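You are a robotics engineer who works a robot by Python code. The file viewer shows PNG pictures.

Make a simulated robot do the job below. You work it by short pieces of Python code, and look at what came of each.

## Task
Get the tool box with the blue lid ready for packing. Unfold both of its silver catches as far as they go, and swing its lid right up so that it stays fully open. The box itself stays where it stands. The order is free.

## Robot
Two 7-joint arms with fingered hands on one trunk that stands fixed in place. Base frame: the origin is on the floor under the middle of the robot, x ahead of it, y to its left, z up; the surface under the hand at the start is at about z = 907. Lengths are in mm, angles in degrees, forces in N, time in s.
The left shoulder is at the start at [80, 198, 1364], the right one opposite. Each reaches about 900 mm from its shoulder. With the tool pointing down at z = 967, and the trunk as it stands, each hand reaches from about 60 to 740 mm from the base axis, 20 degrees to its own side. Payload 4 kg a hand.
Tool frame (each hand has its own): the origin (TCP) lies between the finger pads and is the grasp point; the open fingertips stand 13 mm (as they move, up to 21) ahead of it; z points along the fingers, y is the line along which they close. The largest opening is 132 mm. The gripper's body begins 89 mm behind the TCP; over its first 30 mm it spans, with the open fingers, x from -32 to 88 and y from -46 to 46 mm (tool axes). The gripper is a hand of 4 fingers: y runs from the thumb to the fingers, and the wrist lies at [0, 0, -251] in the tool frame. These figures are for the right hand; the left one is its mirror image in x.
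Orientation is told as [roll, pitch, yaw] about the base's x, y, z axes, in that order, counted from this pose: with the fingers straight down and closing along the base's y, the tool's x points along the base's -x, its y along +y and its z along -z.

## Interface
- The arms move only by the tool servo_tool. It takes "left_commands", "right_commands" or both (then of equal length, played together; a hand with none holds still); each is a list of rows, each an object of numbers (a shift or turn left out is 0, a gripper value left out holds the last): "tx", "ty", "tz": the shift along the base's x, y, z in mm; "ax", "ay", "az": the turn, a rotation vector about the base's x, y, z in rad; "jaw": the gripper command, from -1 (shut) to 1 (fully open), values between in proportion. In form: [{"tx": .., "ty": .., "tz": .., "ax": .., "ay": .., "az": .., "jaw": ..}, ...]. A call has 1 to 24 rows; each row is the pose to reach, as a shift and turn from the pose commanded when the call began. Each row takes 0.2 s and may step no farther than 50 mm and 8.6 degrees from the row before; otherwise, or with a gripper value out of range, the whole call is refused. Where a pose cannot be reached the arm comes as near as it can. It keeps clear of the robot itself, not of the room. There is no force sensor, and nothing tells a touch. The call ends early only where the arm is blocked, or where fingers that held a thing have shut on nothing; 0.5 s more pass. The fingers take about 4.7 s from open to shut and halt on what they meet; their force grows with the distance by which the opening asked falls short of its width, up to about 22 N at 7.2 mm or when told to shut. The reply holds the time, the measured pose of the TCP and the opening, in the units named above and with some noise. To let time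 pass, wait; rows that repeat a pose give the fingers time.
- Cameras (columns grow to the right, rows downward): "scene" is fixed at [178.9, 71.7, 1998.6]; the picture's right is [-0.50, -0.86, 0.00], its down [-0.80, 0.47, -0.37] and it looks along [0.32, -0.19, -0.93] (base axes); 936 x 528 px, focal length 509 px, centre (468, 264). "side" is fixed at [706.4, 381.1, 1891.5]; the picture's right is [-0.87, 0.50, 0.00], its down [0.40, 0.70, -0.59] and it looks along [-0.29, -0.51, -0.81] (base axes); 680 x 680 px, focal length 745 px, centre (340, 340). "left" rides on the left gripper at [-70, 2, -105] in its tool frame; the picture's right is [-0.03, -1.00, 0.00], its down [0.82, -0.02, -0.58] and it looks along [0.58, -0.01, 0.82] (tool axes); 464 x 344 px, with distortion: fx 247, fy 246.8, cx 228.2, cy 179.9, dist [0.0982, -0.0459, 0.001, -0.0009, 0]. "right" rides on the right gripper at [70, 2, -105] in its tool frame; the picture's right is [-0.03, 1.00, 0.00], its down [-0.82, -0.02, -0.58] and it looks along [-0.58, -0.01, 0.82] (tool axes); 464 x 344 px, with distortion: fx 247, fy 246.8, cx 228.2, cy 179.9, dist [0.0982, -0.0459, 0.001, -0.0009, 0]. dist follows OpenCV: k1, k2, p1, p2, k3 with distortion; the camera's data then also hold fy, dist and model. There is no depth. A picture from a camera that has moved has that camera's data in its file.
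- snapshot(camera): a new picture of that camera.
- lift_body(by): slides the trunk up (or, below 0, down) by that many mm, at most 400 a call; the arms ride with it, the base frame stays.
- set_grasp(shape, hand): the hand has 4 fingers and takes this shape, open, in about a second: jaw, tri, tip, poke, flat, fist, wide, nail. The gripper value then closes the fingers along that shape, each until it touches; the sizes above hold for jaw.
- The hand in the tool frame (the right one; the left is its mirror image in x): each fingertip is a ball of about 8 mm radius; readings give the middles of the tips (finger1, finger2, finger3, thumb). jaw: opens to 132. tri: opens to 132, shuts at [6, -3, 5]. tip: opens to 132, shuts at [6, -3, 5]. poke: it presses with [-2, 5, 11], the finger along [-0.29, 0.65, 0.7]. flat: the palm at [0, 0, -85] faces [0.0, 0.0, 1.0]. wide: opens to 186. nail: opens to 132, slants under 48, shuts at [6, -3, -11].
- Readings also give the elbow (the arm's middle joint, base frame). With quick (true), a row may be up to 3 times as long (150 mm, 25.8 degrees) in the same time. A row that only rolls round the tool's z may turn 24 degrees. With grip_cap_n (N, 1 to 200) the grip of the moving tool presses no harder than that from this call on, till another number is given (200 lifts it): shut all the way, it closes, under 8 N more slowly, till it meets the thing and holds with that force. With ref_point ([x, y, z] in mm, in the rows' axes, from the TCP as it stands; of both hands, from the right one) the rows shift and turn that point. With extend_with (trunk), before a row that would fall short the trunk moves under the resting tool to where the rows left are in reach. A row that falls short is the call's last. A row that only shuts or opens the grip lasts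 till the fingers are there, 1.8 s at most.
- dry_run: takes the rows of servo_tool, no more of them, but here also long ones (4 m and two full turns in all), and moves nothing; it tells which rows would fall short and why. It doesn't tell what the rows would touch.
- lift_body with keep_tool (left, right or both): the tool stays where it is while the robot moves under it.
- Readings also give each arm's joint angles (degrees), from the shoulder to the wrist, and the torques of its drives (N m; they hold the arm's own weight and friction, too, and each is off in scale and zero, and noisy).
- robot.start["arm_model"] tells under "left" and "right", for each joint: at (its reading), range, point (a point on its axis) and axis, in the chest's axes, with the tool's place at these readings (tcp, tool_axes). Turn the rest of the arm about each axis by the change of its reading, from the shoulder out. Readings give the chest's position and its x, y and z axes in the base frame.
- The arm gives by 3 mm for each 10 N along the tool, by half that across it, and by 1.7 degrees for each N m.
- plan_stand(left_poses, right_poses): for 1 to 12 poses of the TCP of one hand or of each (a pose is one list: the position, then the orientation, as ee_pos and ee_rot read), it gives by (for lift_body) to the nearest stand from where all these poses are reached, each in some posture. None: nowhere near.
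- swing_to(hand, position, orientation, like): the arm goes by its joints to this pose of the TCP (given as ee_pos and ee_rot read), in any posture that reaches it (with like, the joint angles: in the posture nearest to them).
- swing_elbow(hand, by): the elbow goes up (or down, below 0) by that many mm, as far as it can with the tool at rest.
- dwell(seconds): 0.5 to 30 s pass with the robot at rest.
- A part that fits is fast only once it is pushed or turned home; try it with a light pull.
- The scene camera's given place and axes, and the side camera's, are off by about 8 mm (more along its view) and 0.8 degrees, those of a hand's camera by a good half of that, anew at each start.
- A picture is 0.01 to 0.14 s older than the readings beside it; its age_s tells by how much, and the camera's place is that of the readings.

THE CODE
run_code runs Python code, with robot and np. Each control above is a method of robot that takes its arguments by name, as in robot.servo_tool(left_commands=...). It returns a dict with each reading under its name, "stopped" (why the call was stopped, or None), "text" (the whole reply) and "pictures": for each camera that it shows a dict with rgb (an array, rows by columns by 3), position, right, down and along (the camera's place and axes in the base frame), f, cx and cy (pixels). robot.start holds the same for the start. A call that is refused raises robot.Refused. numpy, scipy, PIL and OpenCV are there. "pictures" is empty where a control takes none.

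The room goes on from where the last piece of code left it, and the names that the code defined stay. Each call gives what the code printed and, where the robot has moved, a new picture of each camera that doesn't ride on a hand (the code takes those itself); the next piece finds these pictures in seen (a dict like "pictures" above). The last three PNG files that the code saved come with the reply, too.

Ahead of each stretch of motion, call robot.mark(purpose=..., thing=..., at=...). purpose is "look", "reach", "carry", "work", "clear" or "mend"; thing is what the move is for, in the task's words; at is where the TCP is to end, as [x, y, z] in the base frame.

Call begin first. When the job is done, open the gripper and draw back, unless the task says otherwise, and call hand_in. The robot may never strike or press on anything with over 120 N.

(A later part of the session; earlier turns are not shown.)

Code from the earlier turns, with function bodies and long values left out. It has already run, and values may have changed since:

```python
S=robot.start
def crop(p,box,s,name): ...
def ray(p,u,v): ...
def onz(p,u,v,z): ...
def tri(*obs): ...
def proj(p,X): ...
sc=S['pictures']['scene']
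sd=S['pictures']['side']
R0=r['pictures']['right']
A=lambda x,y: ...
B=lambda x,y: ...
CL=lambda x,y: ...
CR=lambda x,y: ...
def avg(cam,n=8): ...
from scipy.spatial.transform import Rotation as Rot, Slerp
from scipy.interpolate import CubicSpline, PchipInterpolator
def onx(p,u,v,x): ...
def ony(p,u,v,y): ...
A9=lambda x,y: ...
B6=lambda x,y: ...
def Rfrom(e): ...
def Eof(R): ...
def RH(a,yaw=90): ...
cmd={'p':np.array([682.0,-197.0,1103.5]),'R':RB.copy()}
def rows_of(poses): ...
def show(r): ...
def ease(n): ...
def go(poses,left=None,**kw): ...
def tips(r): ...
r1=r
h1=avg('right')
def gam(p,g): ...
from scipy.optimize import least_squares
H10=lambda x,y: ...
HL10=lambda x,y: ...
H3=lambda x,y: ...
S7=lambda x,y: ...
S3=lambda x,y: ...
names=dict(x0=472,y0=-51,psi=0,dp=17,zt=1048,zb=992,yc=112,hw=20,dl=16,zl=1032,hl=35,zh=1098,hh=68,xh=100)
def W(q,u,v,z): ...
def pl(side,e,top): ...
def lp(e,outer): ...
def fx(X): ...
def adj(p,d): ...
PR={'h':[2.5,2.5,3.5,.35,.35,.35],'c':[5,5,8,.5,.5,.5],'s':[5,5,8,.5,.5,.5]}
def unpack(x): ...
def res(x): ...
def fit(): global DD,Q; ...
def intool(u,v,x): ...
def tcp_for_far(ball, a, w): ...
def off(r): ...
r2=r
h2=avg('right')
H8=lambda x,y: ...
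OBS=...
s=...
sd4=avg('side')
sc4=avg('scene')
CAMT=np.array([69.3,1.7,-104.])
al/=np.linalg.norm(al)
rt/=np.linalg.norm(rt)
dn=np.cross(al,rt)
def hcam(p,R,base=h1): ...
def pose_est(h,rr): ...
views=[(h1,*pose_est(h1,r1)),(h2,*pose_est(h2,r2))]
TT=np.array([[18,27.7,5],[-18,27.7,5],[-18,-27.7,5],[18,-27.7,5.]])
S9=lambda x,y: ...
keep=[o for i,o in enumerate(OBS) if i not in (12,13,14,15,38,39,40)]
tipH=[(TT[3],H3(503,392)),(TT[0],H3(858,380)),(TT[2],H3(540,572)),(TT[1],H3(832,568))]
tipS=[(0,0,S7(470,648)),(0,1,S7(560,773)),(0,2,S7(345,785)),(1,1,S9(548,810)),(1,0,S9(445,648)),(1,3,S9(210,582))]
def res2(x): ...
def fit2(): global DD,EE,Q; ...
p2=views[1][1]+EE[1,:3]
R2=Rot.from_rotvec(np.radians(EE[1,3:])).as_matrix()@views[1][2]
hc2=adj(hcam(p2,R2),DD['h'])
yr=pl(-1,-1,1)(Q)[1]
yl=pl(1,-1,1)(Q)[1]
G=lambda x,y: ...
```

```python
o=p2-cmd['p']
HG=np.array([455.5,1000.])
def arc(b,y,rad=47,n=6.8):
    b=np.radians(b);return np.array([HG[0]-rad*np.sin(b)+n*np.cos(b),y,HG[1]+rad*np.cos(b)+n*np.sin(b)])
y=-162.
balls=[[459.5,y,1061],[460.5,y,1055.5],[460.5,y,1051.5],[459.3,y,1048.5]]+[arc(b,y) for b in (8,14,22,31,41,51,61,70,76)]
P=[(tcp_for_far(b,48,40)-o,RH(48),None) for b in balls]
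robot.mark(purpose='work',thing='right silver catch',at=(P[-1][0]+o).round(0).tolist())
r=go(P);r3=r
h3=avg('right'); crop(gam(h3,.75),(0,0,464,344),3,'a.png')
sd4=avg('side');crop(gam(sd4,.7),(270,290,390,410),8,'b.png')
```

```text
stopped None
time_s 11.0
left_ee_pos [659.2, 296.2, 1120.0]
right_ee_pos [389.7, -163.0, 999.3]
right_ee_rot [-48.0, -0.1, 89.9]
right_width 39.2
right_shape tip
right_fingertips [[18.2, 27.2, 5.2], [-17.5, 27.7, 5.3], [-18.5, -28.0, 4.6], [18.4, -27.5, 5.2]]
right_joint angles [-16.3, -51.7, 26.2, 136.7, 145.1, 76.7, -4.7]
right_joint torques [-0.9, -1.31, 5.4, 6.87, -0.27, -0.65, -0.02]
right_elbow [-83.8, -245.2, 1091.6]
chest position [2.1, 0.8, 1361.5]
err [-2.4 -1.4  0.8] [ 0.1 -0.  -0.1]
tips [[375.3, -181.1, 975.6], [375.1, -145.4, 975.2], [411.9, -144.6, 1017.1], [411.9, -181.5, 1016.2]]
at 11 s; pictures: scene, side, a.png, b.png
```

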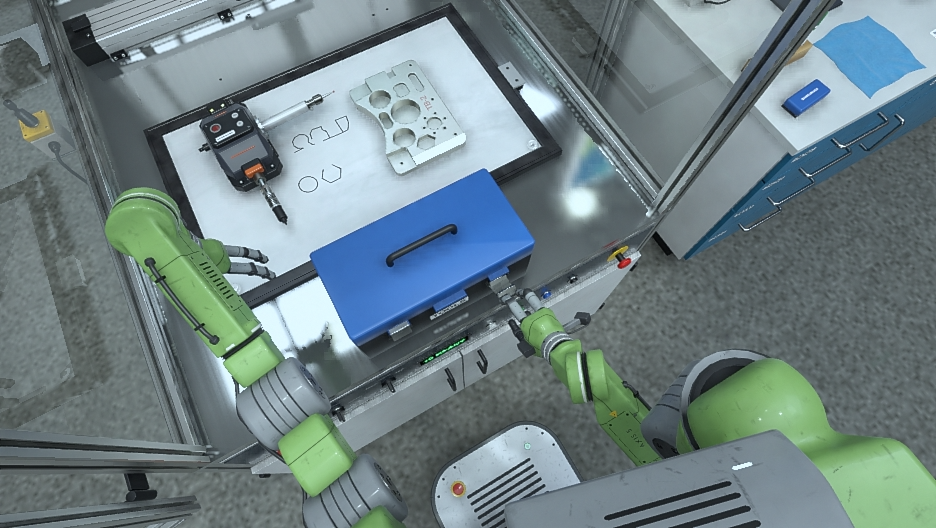

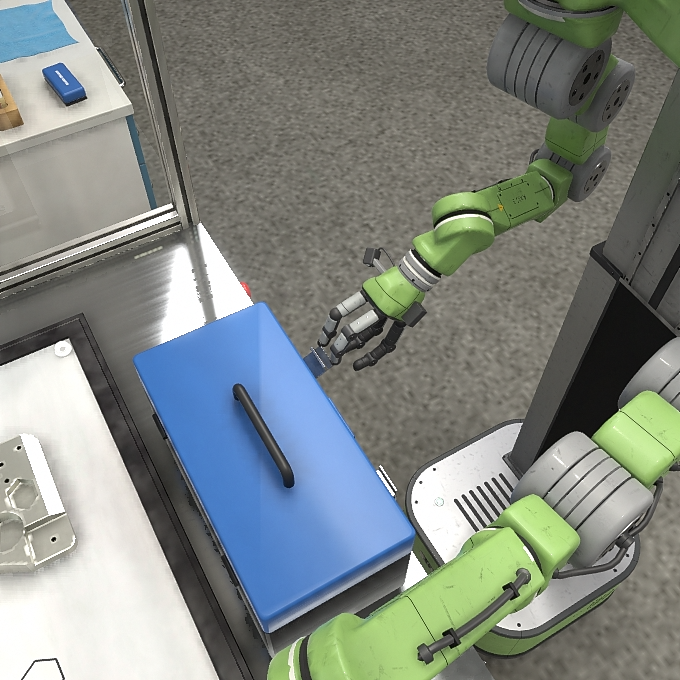

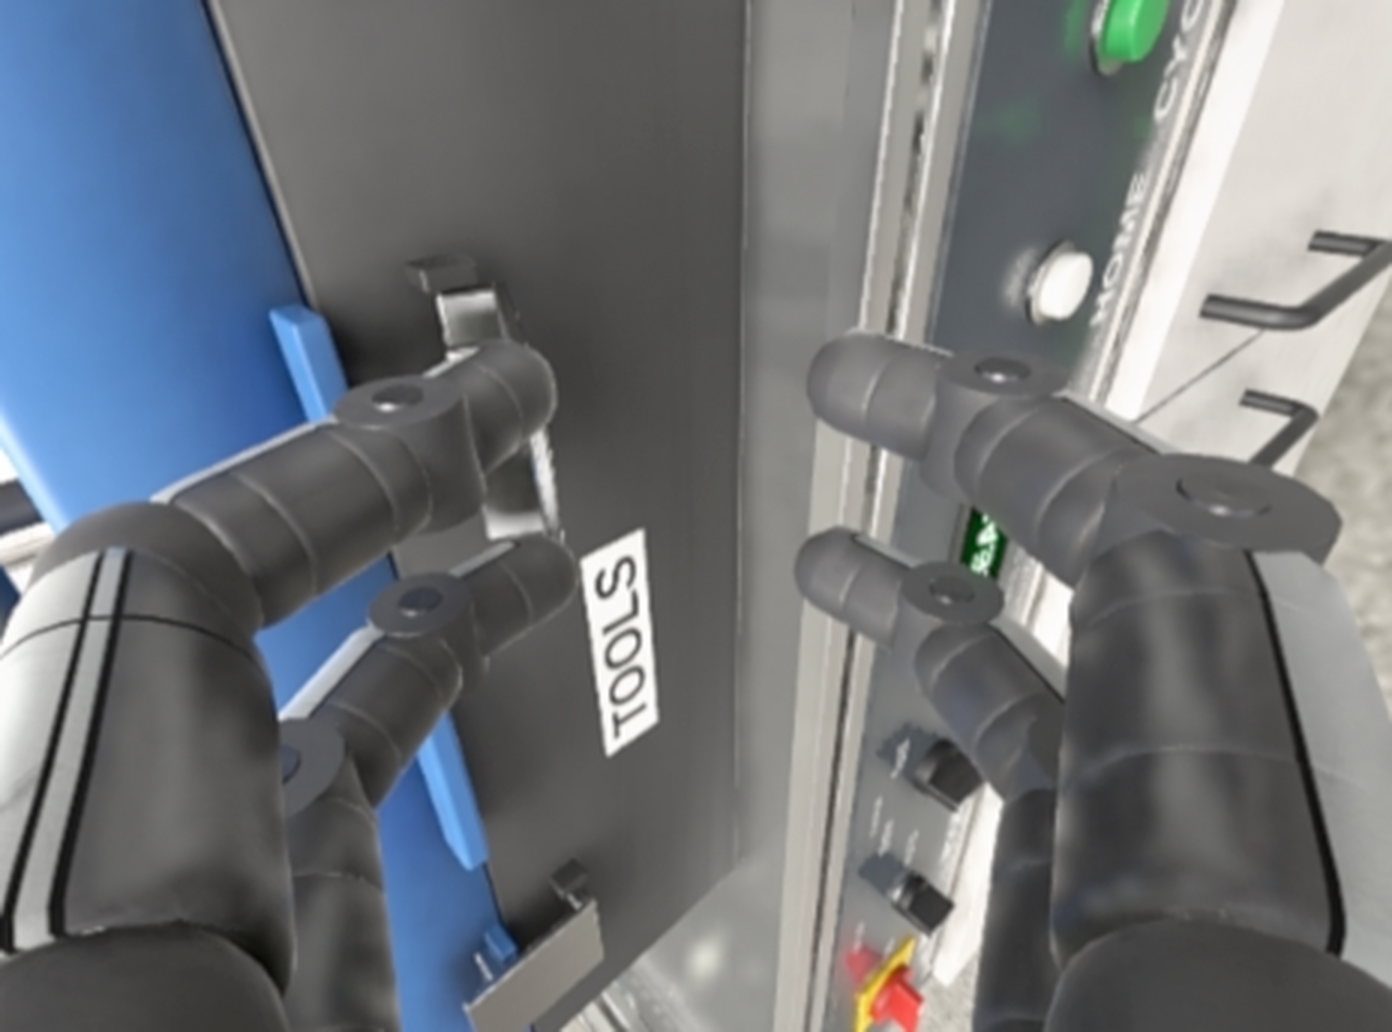

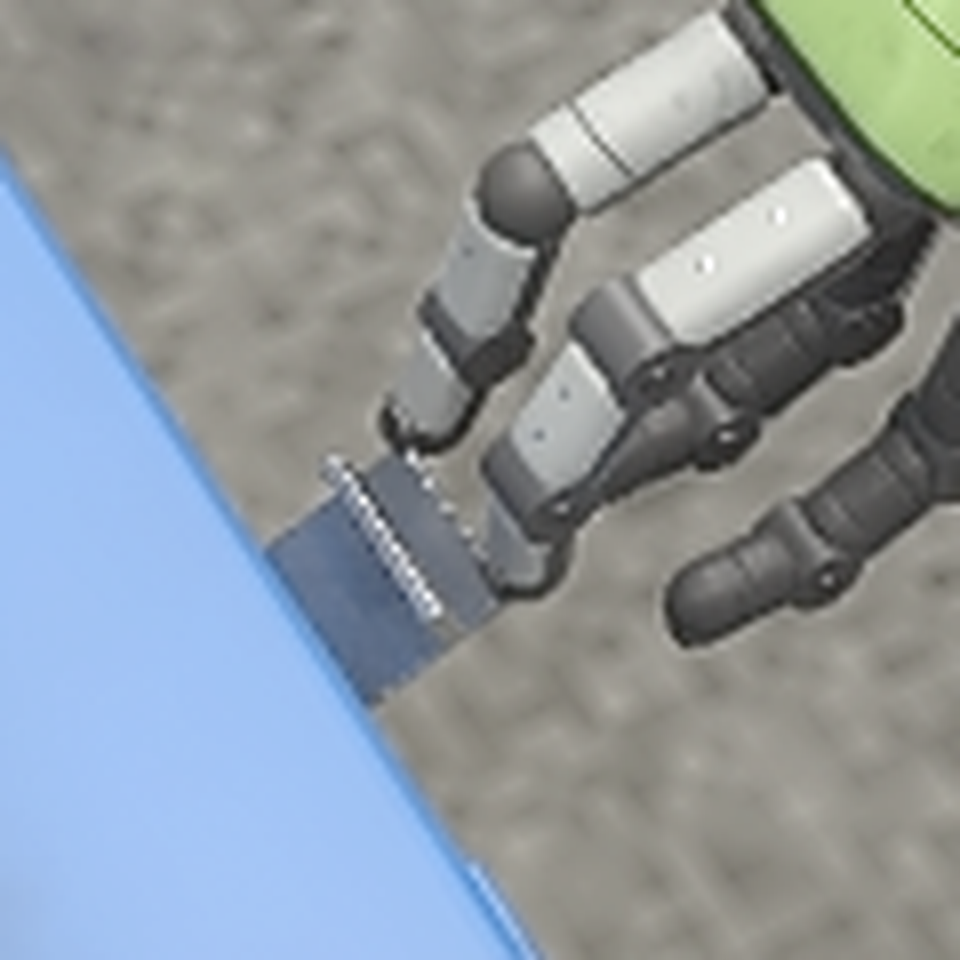

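```python
def hc_of(h,rr):
    R=Rfrom(rr['right_ee_rot']);p=.75*np.array(rr['right_ee_pos'])+.25*(h['position']-R@CAMT)
    return adj(hcam(p,R,h),DD['h'])
sdc=adj(sd,DD['s']);scc=adj(sc,DD['c'])
hc3=hc_of(h3,r3)
S8=lambda x,y:(270+x/8-.5,290+y/8-.5)
print('check L catch',proj(hc3,pl(1,-1,1)(Q))*3+1.5,(470,1007),proj(hc3,pl(1,-1,0)(Q))*3+1.5,(597,902))
print('end L',ony(sdc,*S8(502,602),-141.9),ony(hc3,*H3(560,535),-141.9),tri((sdc,*S8(502,602)),(hc3,*H3(560,535))))
print('end R',ony(sdc,*S8(405,450),-182.1))
print('hook tip L',tri((sdc,*S8(442,612)),(hc3,*H3(487,537))),'R',tri((sdc,*S8(337,455)),(hc3,*H3(447,352))))
print('foot',ony(hc3,*H3(440,294),-182.1),ony(hc3,*H3(493,290),-182.1))
crop(gam(h3,.6),(120,70,220,200),9,'a.png')
sc4=avg('scene');crop(gam(sc4,.7),(470,255,550,335),12,'b.png')
```

```text
check L catch [ 470.24095243 1008.14946077] (470, 1007) [594.40942159 903.08716532] (597, 902)
end L [ 418.  -141.9 1010.4] [ 423.5 -141.9 1004.4] (array([ 417.6, -144.9, 1007. ]), [1.2, 1.2])
end R [ 415.9 -182.1 1007.3]
hook tip L (array([ 430.8, -142.7, 1016.3]), [0.9, 0.9]) R (array([ 430.3, -182.1, 1016.2]), [0.5, 0.5])
foot [ 462.5 -182.1 1001.3] [ 457.1 -182.1  992.1]
at 11 s; pictures: a.png, b.png
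```

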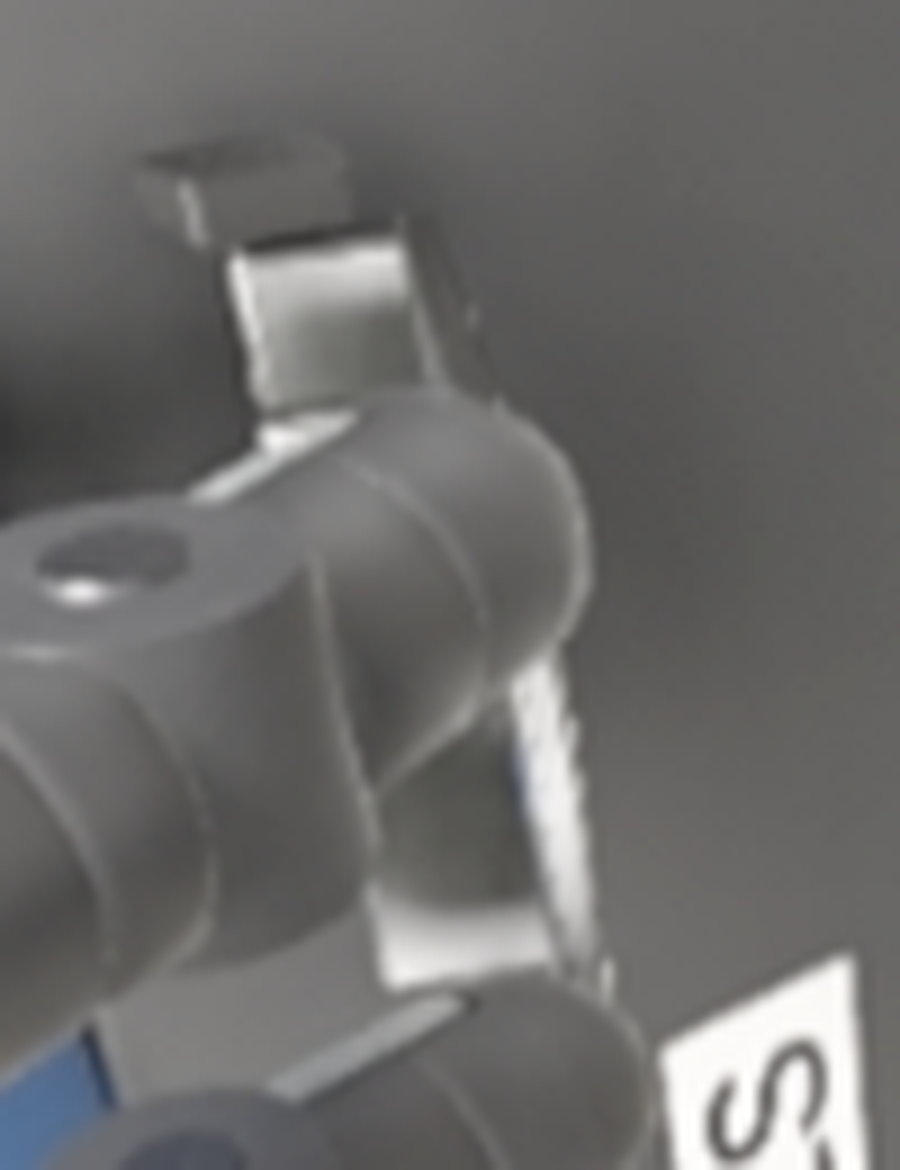

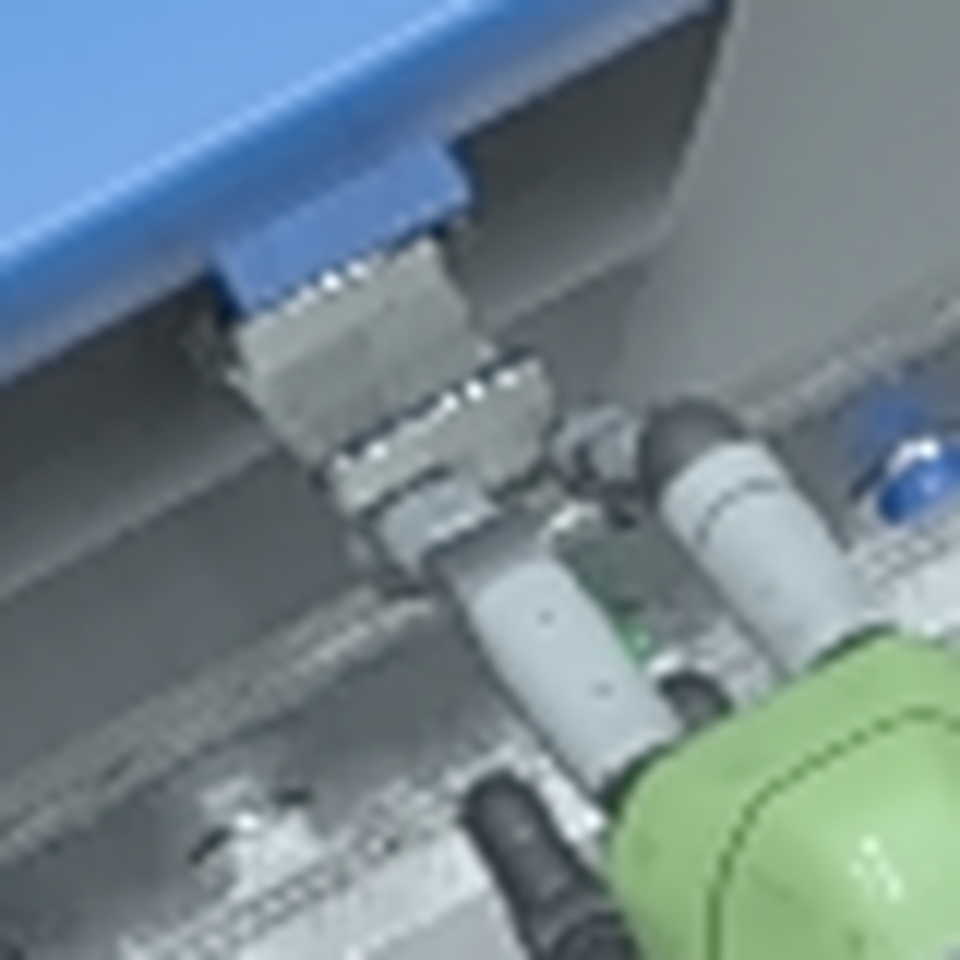

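```python
HG=np.array([464.,1001.])
o=np.array([-2.6,-1.0,1.2])
balls=[[416.5,y,1016.5]]+[arc(b,y,46.3,-1.7) for b in (73,81,89,95)]
print(np.round(balls,1))
P=[(tcp_for_far(b,48,40)-o,RH(48),None) for b in balls]
robot.mark(purpose='work',thing='right silver catch',at=(P[-1][0]+o).round(0).tolist())
r=go(P);r4=r
def looks(sbox=(270,290,390,410)):
    global hh,sd4,sc4
    hh=avg('right'); crop(gam(hh,.75),(0,0,464,344),3,'a.png')
    sd4=avg('side');crop(gam(sd4,.7),sbox,8,'b.png')
looks();h4=hh
```

```text
[[ 416.5 -162.  1016.5]
 [ 419.2 -162.  1012.9]
 [ 418.  -162.  1006.6]
 [ 417.7 -162.  1000.1]
 [ 418.  -162.   995.3]]
stopped None
time_s 12.5
left_ee_pos [658.1, 296.4, 1119.7]
right_ee_pos [396.5, -162.0, 984.0]
right_ee_rot [-48.8, 0.1, 89.7]
right_width 42.9
right_shape tip
right_fingertips [[18.2, 27.2, 5.2], [-17.5, 27.7, 5.3], [-17.7, -31.2, 5.4], [17.9, -30.7, 4.5]]
right_joint angles [-16.0, -50.1, 24.0, 134.2, 146.1, 72.0, -2.4]
right_joint torques [-1.34, -4.36, 1.2, 2.45, 0.28, 0.68, 0.0]
right_elbow [-85.3, -248.4, 1088.6]
chest position [0.3, 0.5, 1361.0]
err [-1.8 -1.   7.2] [-0.1 -0.8 -0.3]
tips [[382.4, -180.2, 960.1], [382.3, -144.5, 959.6], [421.2, -144.4, 1003.9], [420.0, -180.0, 1004.2]]
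at 12 s; pictures: scene, side, a.png, b.png
```

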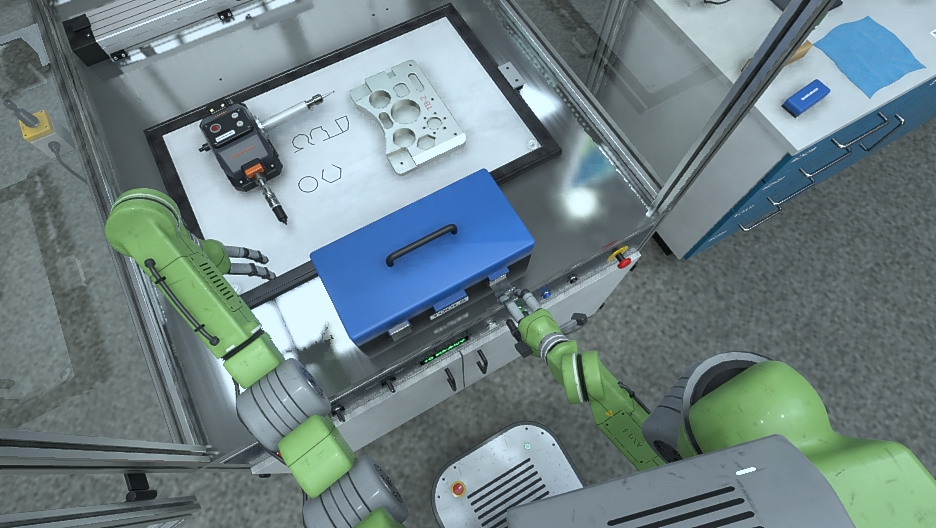

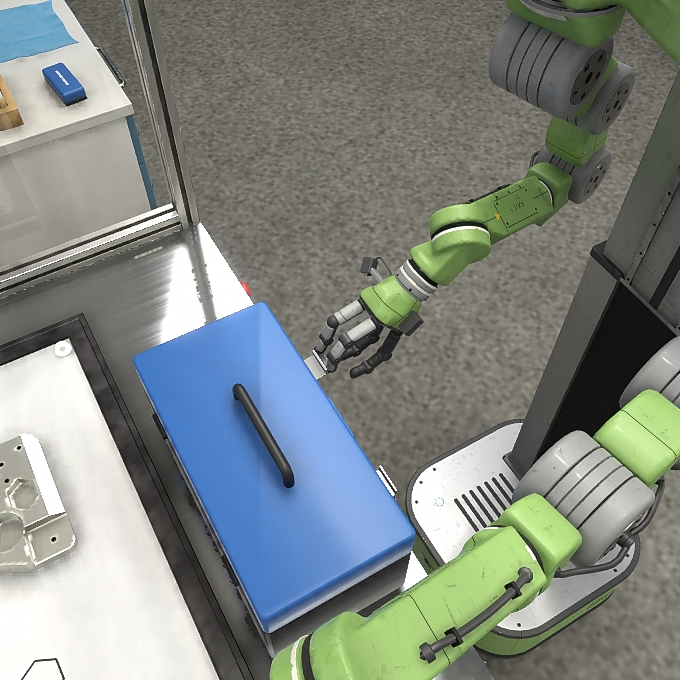

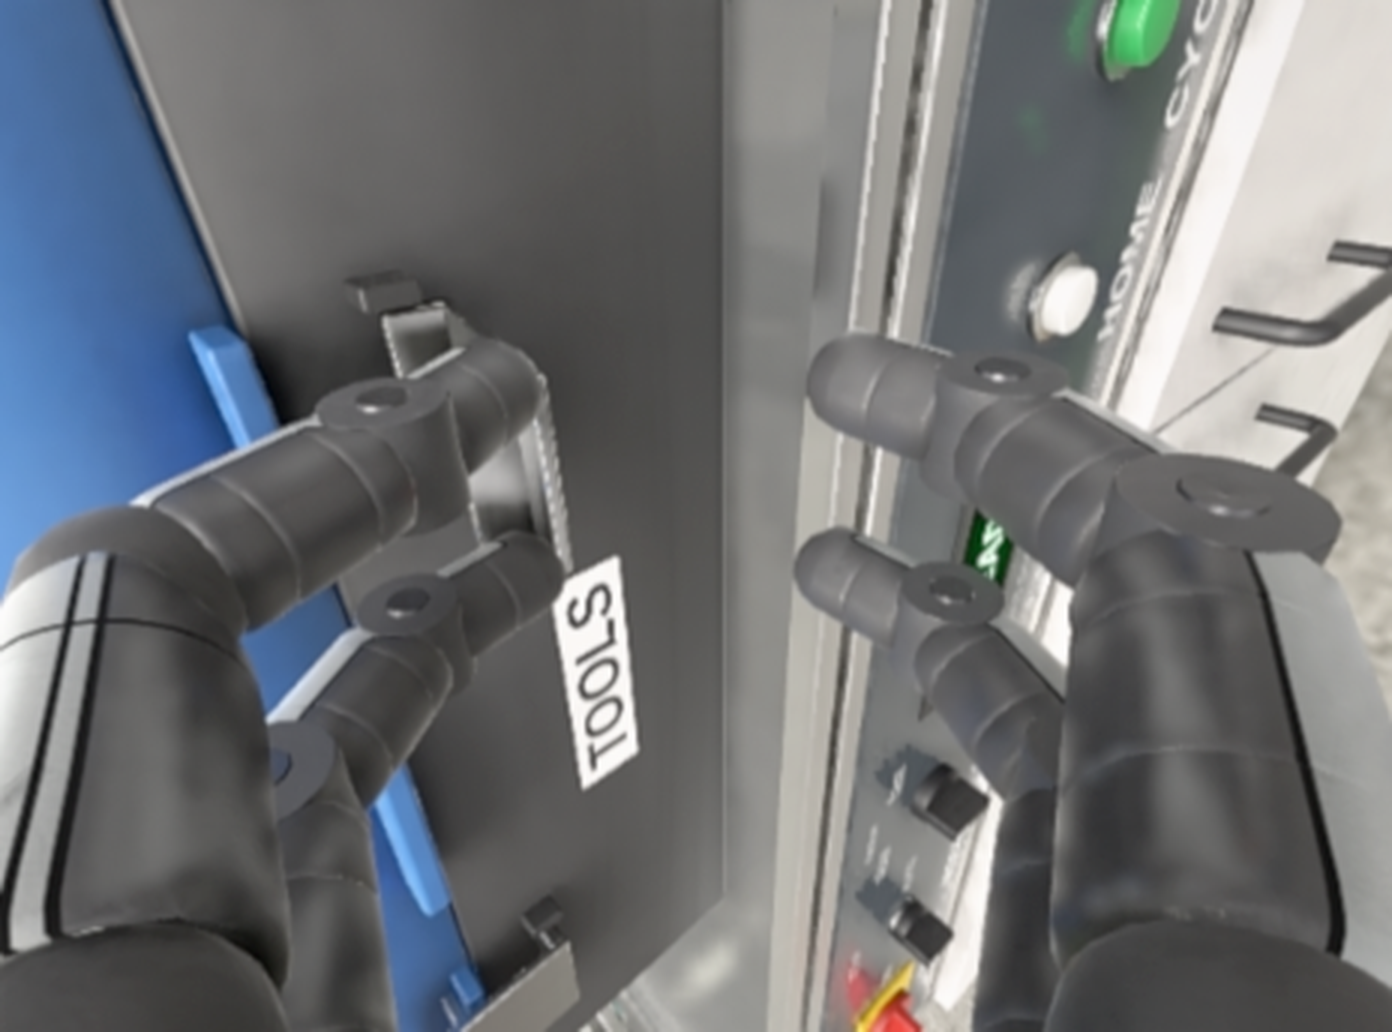

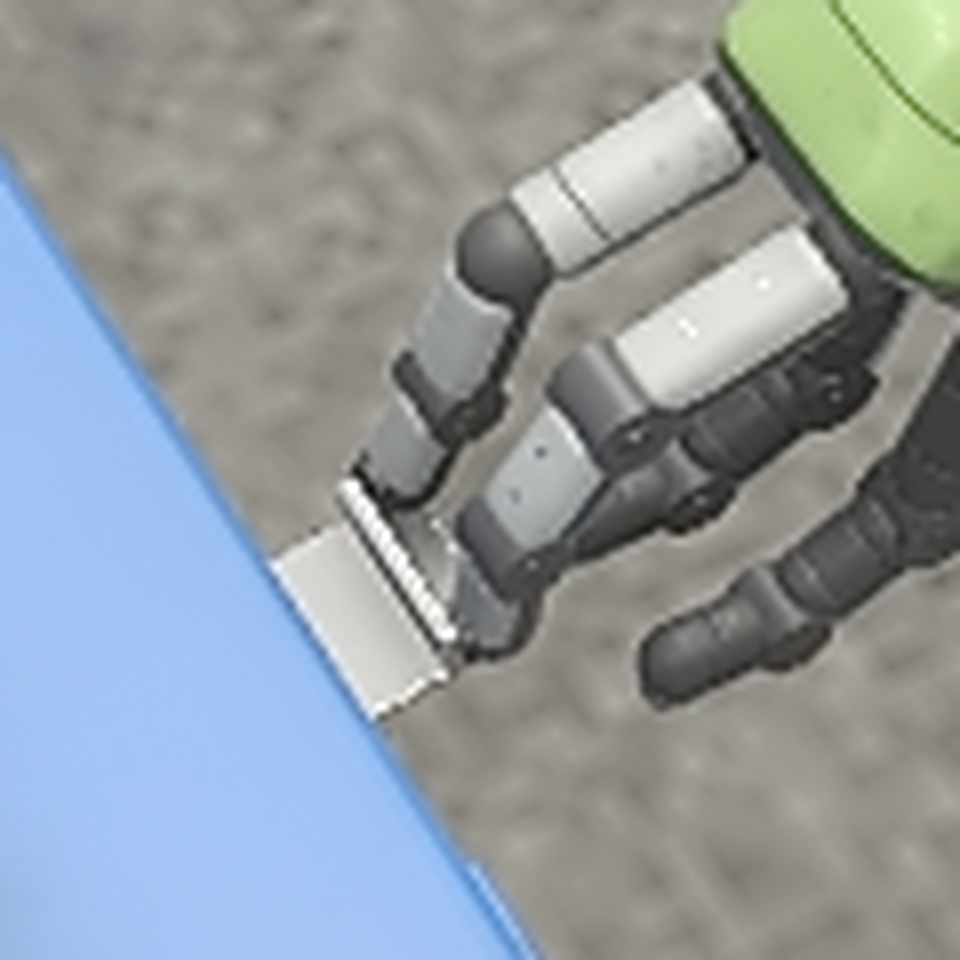

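```python
def catch_angle(cam,uv,yy,e=37,n=0.3):
    f=lambda b:proj(cam,arc(b[0],yy,e,n))-np.array(uv)
    s=least_squares(f,[75.]);return round(float(s.x[0]),1),s.fun.round(1)
hc4=hc_of(h4,r4)
print(catch_angle(sdc,S8(347,480),-182.1),catch_angle(sdc,S8(457,638),-141.9),catch_angle(hc4,H3(573,570),-141.9,46.5,-12.2))
def path(ws,n):
    ws=np.array(ws,float);d=np.r_[0,np.cumsum(np.linalg.norm(np.diff(ws[:,:3],axis=0),axis=1)**.75)];d/=d[-1]
    return PchipInterpolator(d,ws)(ease(n))
yL=62.6
pts=path([[418,y,995.3],[416,y,1022],[420,-145,1045],[435,-60,1066],[450,35,1070],[458,yL,1065]],12)
P=[(tcp_for_far(b,48,40)-o,RH(48),None) for b in pts]
print(robot.dry_run(right_commands=rows_of(P))['text'])
robot.mark(purpose='reach',thing='left silver catch',at=(P[-1][0]+o).round(0).tolist())
r=go(P);r5=r
looks();h5=hh
```

```text
(82.5, array([ 0.5, -0.1])) (83.1, array([ 0.1, -0. ])) (82.3, array([0.5, 0.8]))
every row is in reach
right fingertips at the last pose, as now bent (base frame): [[420.0, 45.0, 1023.0], [420.0, 81.0, 1023.0], [461.0, 81.0, 1066.0], [459.0, 45.0, 1066.0]]
STOPPED time_s: 13.7
left_ee_pos: [659.2, 296.9, 1118.8]
left_ee_rot: [0.1, 0.2, 0.0]
left_width: 132.0
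left_shape: jaw
left_fingertips: [[-18.8, 74.0, 4.9], [18.1, 74.1, 5.3], [18.0, -73.9, 4.9], [-18.2, -73.6, 5.2]]
left_joint angles: [9.7, 49.4, 31.2, 37.4, 106.0, 163.7, -173.8]
left_joint torques: [-0.5, 21.82, 9.31, 2.85, -0.4, 0.24, -0.06]
left_elbow: [375.5, 247.9, 1259.5]
right_ee_pos: [398.1, -143.9, 1024.5]
right_ee_rot: [-48.0, 0.0, 90.0]
right_width: 39.8
right_shape: tip
right_fingertips: [[18.1, 26.7, 5.1], [-17.9, 26.4, 5.3], [-18.6, -28.3, 5.3], [19.3, -26.3, 5.3]]
right_joint angles: [-22.2, -50.0, 31.3, 136.5, 137.6, 86.6, -4.6]
right_joint torques: [-1.06, -1.18, 5.63, 7.14, -0.4, -0.63, -0.05]
right_elbow: [-57.7, -254.7, 1086.1]
right joints allow a turn about the tool's z of: [180.0, -170.0]
trunk travel left (down, up): [-771.0, 69.0]
chest position: [2.7, -0.0, 1361.6]
chest axes: [[1.0, 0.0, -0.0025], [0.0, 1.0, -0.0002], [0.0025, 0.0002, 1.0]]
stopped in row 4 (right hand): the held thing left the tool; the commanded pose is now the measured one
stopped stopped in row 4 (right hand): the held thing left the tool; the commanded pose is now the measured one
time_s 13.7
left_ee_pos [659.2, 296.9, 1118.8]
right_ee_pos [398.1, -143.9, 1024.5]
right_ee_rot [-48.0, 0.0, 90.0]
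right_width 39.8
right_shape tip
right_fingertips [[18.1, 26.7, 5.1], [-17.9, 26.4, 5.3], [-18.6, -28.3, 5.3], [19.3, -26.3, 5.3]]
right_joint angles [-22.2, -50.0, 31.3, 136.5, 137.6, 86.6, -4.6]
right_joint torques [-1.06, -1.18, 5.63, 7.14, -0.4, -0.63, -0.05]
right_elbow [-57.7, -254.7, 1086.1]
chest position [2.7, -0.0, 1361.6]
err [-0.2 17.1 47.7] [0. 0. 0.]
tips [[384.0, -162.0, 1001.2], [384.4, -126.0, 1001.3], [421.0, -125.3, 1042.0], [419.6, -163.2, 1040.5]]
at 14 s; pictures: scene, side, a.png, b.png
```

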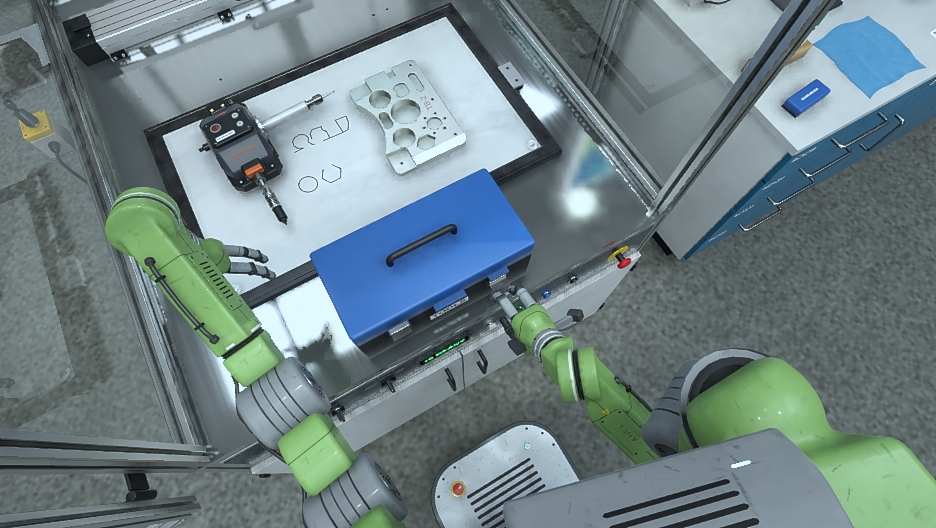

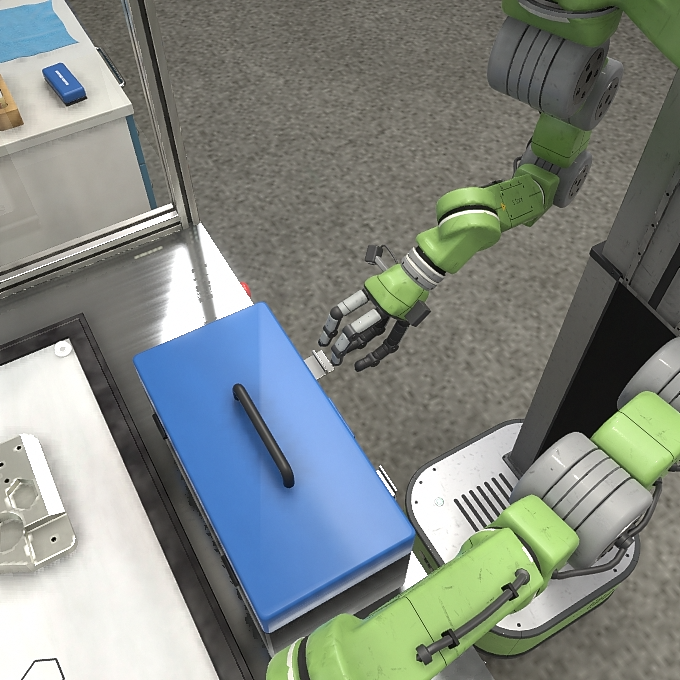

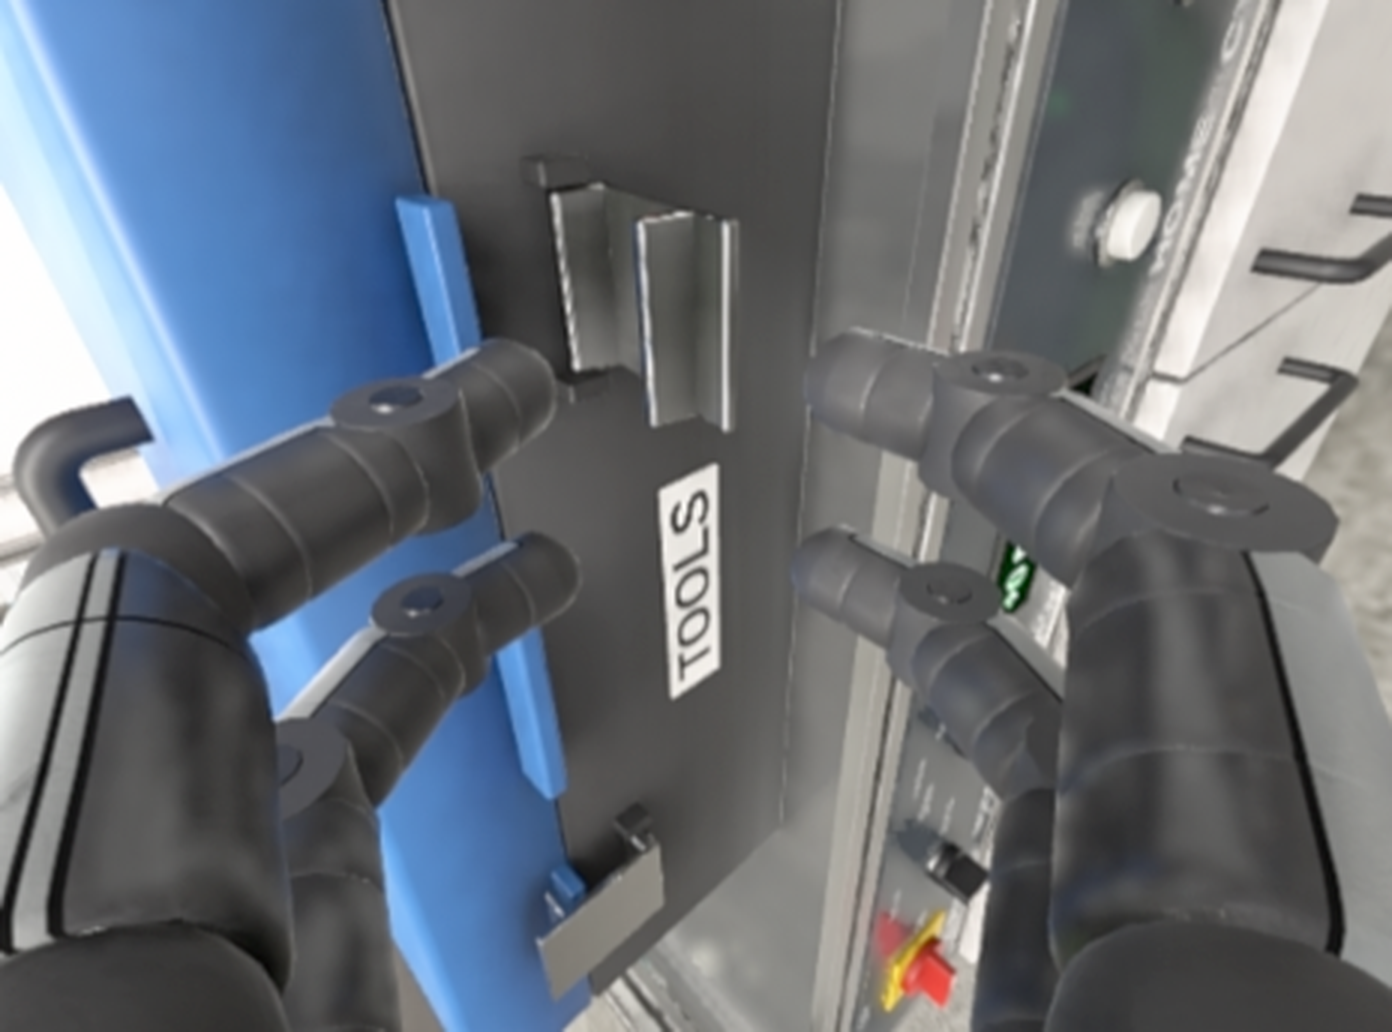

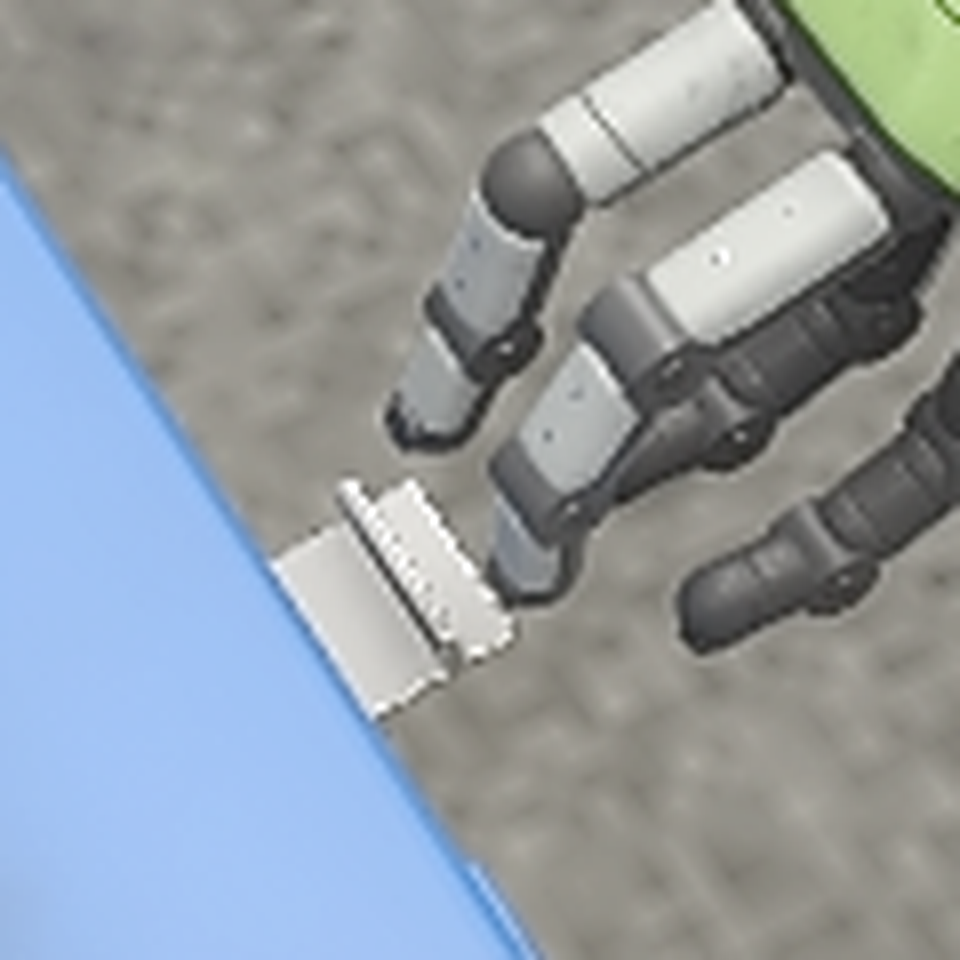

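```python
cmd['p']=np.array(r['right_ee_pos']);cmd['R']=RH(48)
b0=cmd['p']-tcp_for_far([0,0,0],48,40)
pts=path([b0,[435,-60,1064],[450,35,1069],[458,yL,1065]],9)
P=[(tcp_for_far(b,48,40),RH(48),None) for b in pts]
print(robot.dry_run(right_commands=rows_of(P))['text'])
robot.mark(purpose='reach',thing='left silver catch',at=(P[-1][0]).round(0).tolist())
r=go(P);r6=r
looks((340,410,460,530));h6=hh
hc6=hc_of(h6,r6)
print([ (proj(hc6,pl(1,e,t)(Q))*3+1.5).round(0) for e in(-1,1) for t in (1,0)])
```

```text
every row is in reach
right fingertips at the last pose, as now bent (base frame): [[420.0, 43.0, 1025.0], [420.0, 79.0, 1025.0], [457.0, 79.0, 1066.0], [456.0, 42.0, 1065.0]]
stopped None
time_s 16.1
left_ee_pos [658.9, 297.6, 1118.2]
right_ee_pos [433.8, 61.1, 1048.1]
right_ee_rot [-47.9, 0.1, 89.9]
right_width 40.1
right_shape tip
right_fingertips [[18.3, 28.1, 5.7], [-18.6, 28.3, 4.8], [-18.6, -28.3, 5.3], [19.3, -26.3, 5.3]]
right_joint angles [-57.5, -21.1, 44.6, 102.9, 102.3, 115.8, 4.4]
right_joint torques [-0.44, 6.38, 9.21, 6.36, -0.5, -0.74, -0.04]
right_elbow [100.2, -165.5, 1067.5]
chest position [1.7, 1.1, 1361.2]
err [-1.9 -1.5  0.4] [-0.1  0.1 -0.1]
tips [[419.2, 42.8, 1023.5], [418.4, 79.7, 1023.9], [456.7, 79.7, 1065.5], [455.3, 41.8, 1064.1]]
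[array([610., 365.]), array([807., 296.]), array([627., 557.]), array([795., 469.])]
at 16 s; pictures: scene, side, a.png, b.png
```

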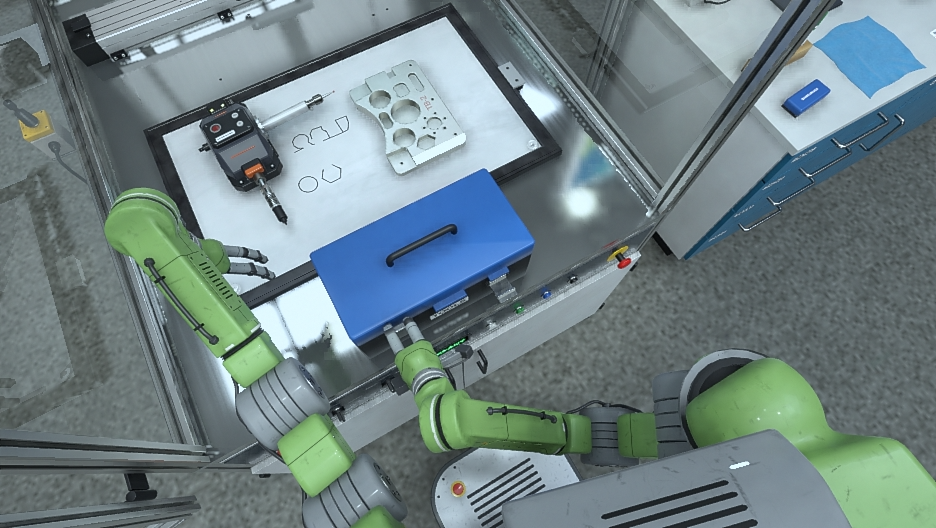

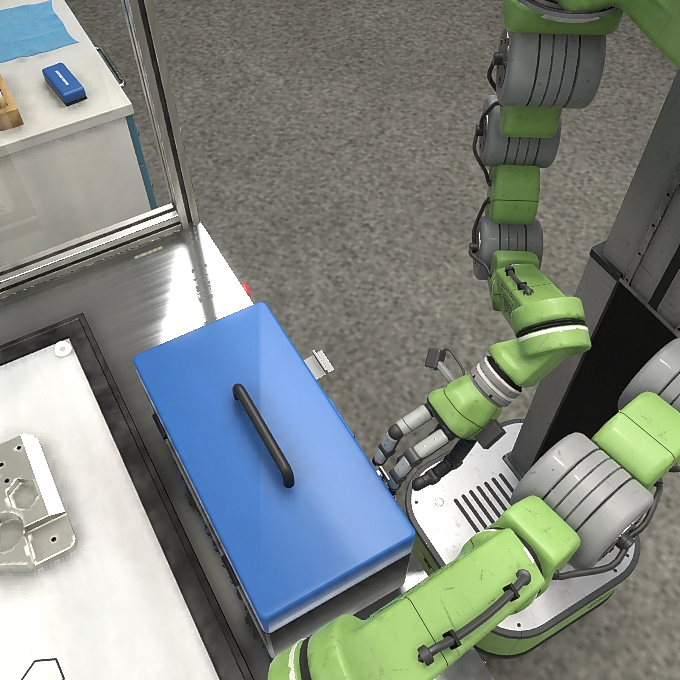

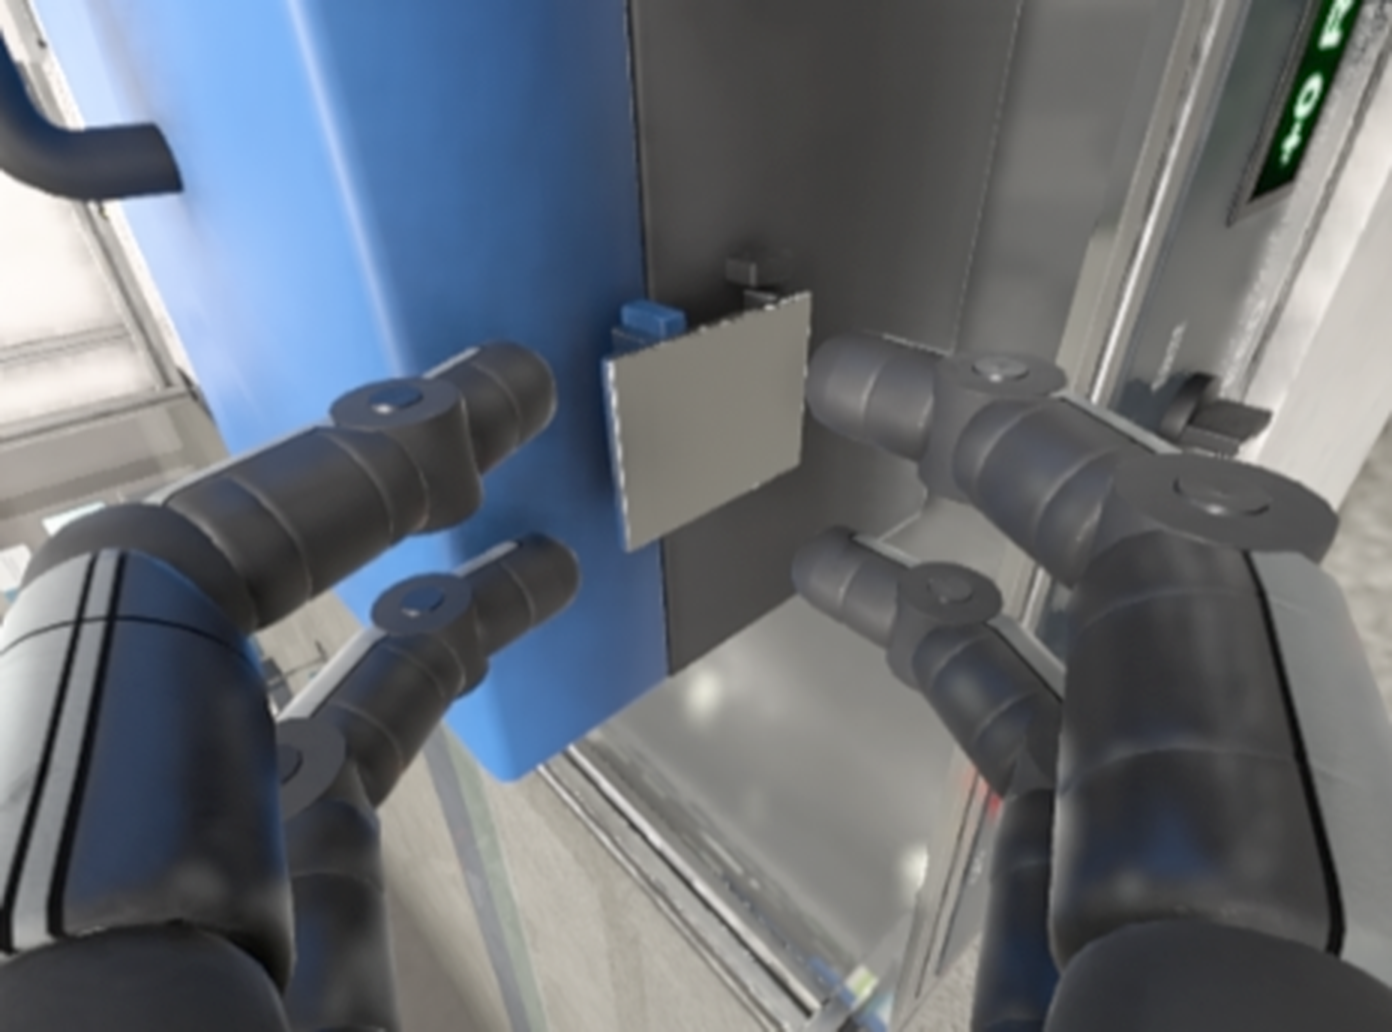

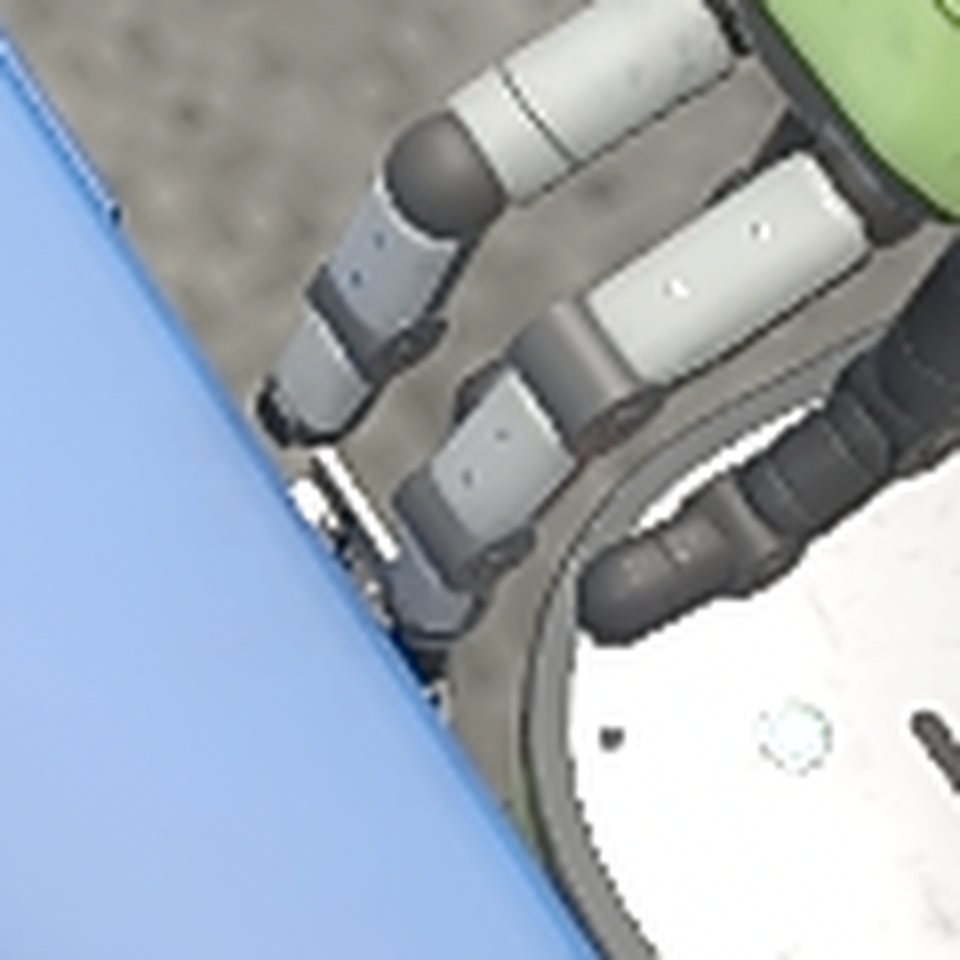

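```python
R6=Rfrom(r6['right_ee_rot'])
ob=[(pl(1,-1,1),H3(614,359)),(pl(1,-1,0),H3(812,292)),(pl(1,1,1),H3(632,551)),(pl(1,1,0),H3(799,466))]
f=least_squares(lambda p:np.concatenate([proj(adj(hcam(p,R6),DD['h']),g(Q))-uv for g,uv in ob]+[(p-r6['right_ee_pos'])*.4]),r6['right_ee_pos'])
o=f.x-cmd['p'];print(f.x,o,f.fun.round(1))
y=yL
balls=[[459,y,1060.5],[460.5,y,1055.5],[460.5,y,1051.5],[459.3,y,1048.3]]+[arc(b,y,46.6,-1.7) for b in (9,15,23,32,42,52,62,71,79,85,89)]
P=[(tcp_for_far(b,48,40)-o,RH(48),None) for b in balls]
robot.mark(purpose='work',thing='left silver catch',at=(P[-1][0]+o).round(0).tolist())
r=go(P);r7=r
looks((340,430,460,550));h7=hh
```

```text
[ 433.55083724   61.82492658 1049.1426191 ] [-2.13160777 -0.77507342  1.45639221] [ 0.3  0.1 -0.2 -0.2 -0.1  0.5 -0.1 -0.3 -0.1  0.3  0.4]
stopped None
time_s 19.6
left_ee_pos [657.7, 297.4, 1120.0]
right_ee_pos [394.3, 62.2, 984.5]
right_ee_rot [-48.3, 0.0, 89.9]
right_width 40.8
right_shape tip
right_fingertips [[18.3, 28.1, 5.7], [-18.6, 28.3, 4.8], [-18.3, -30.0, 5.6], [18.8, -29.6, 6.5]]
right_joint angles [-64.2, -25.0, 36.3, 104.3, 102.6, 109.1, 19.3]
right_joint torques [-0.34, 3.64, 6.34, 4.53, -0.02, 0.19, -0.05]
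right_elbow [80.4, -200.3, 1052.1]
chest position [2.5, 1.2, 1362.1]
err [-2.9 -1.2  3.2] [-0.  -0.3 -0.1]
tips [[379.8, 43.9, 959.7], [379.1, 80.8, 960.2], [418.5, 80.5, 1003.2], [418.8, 43.4, 1002.3]]
at 20 s; pictures: scene, side, a.png, b.png
```

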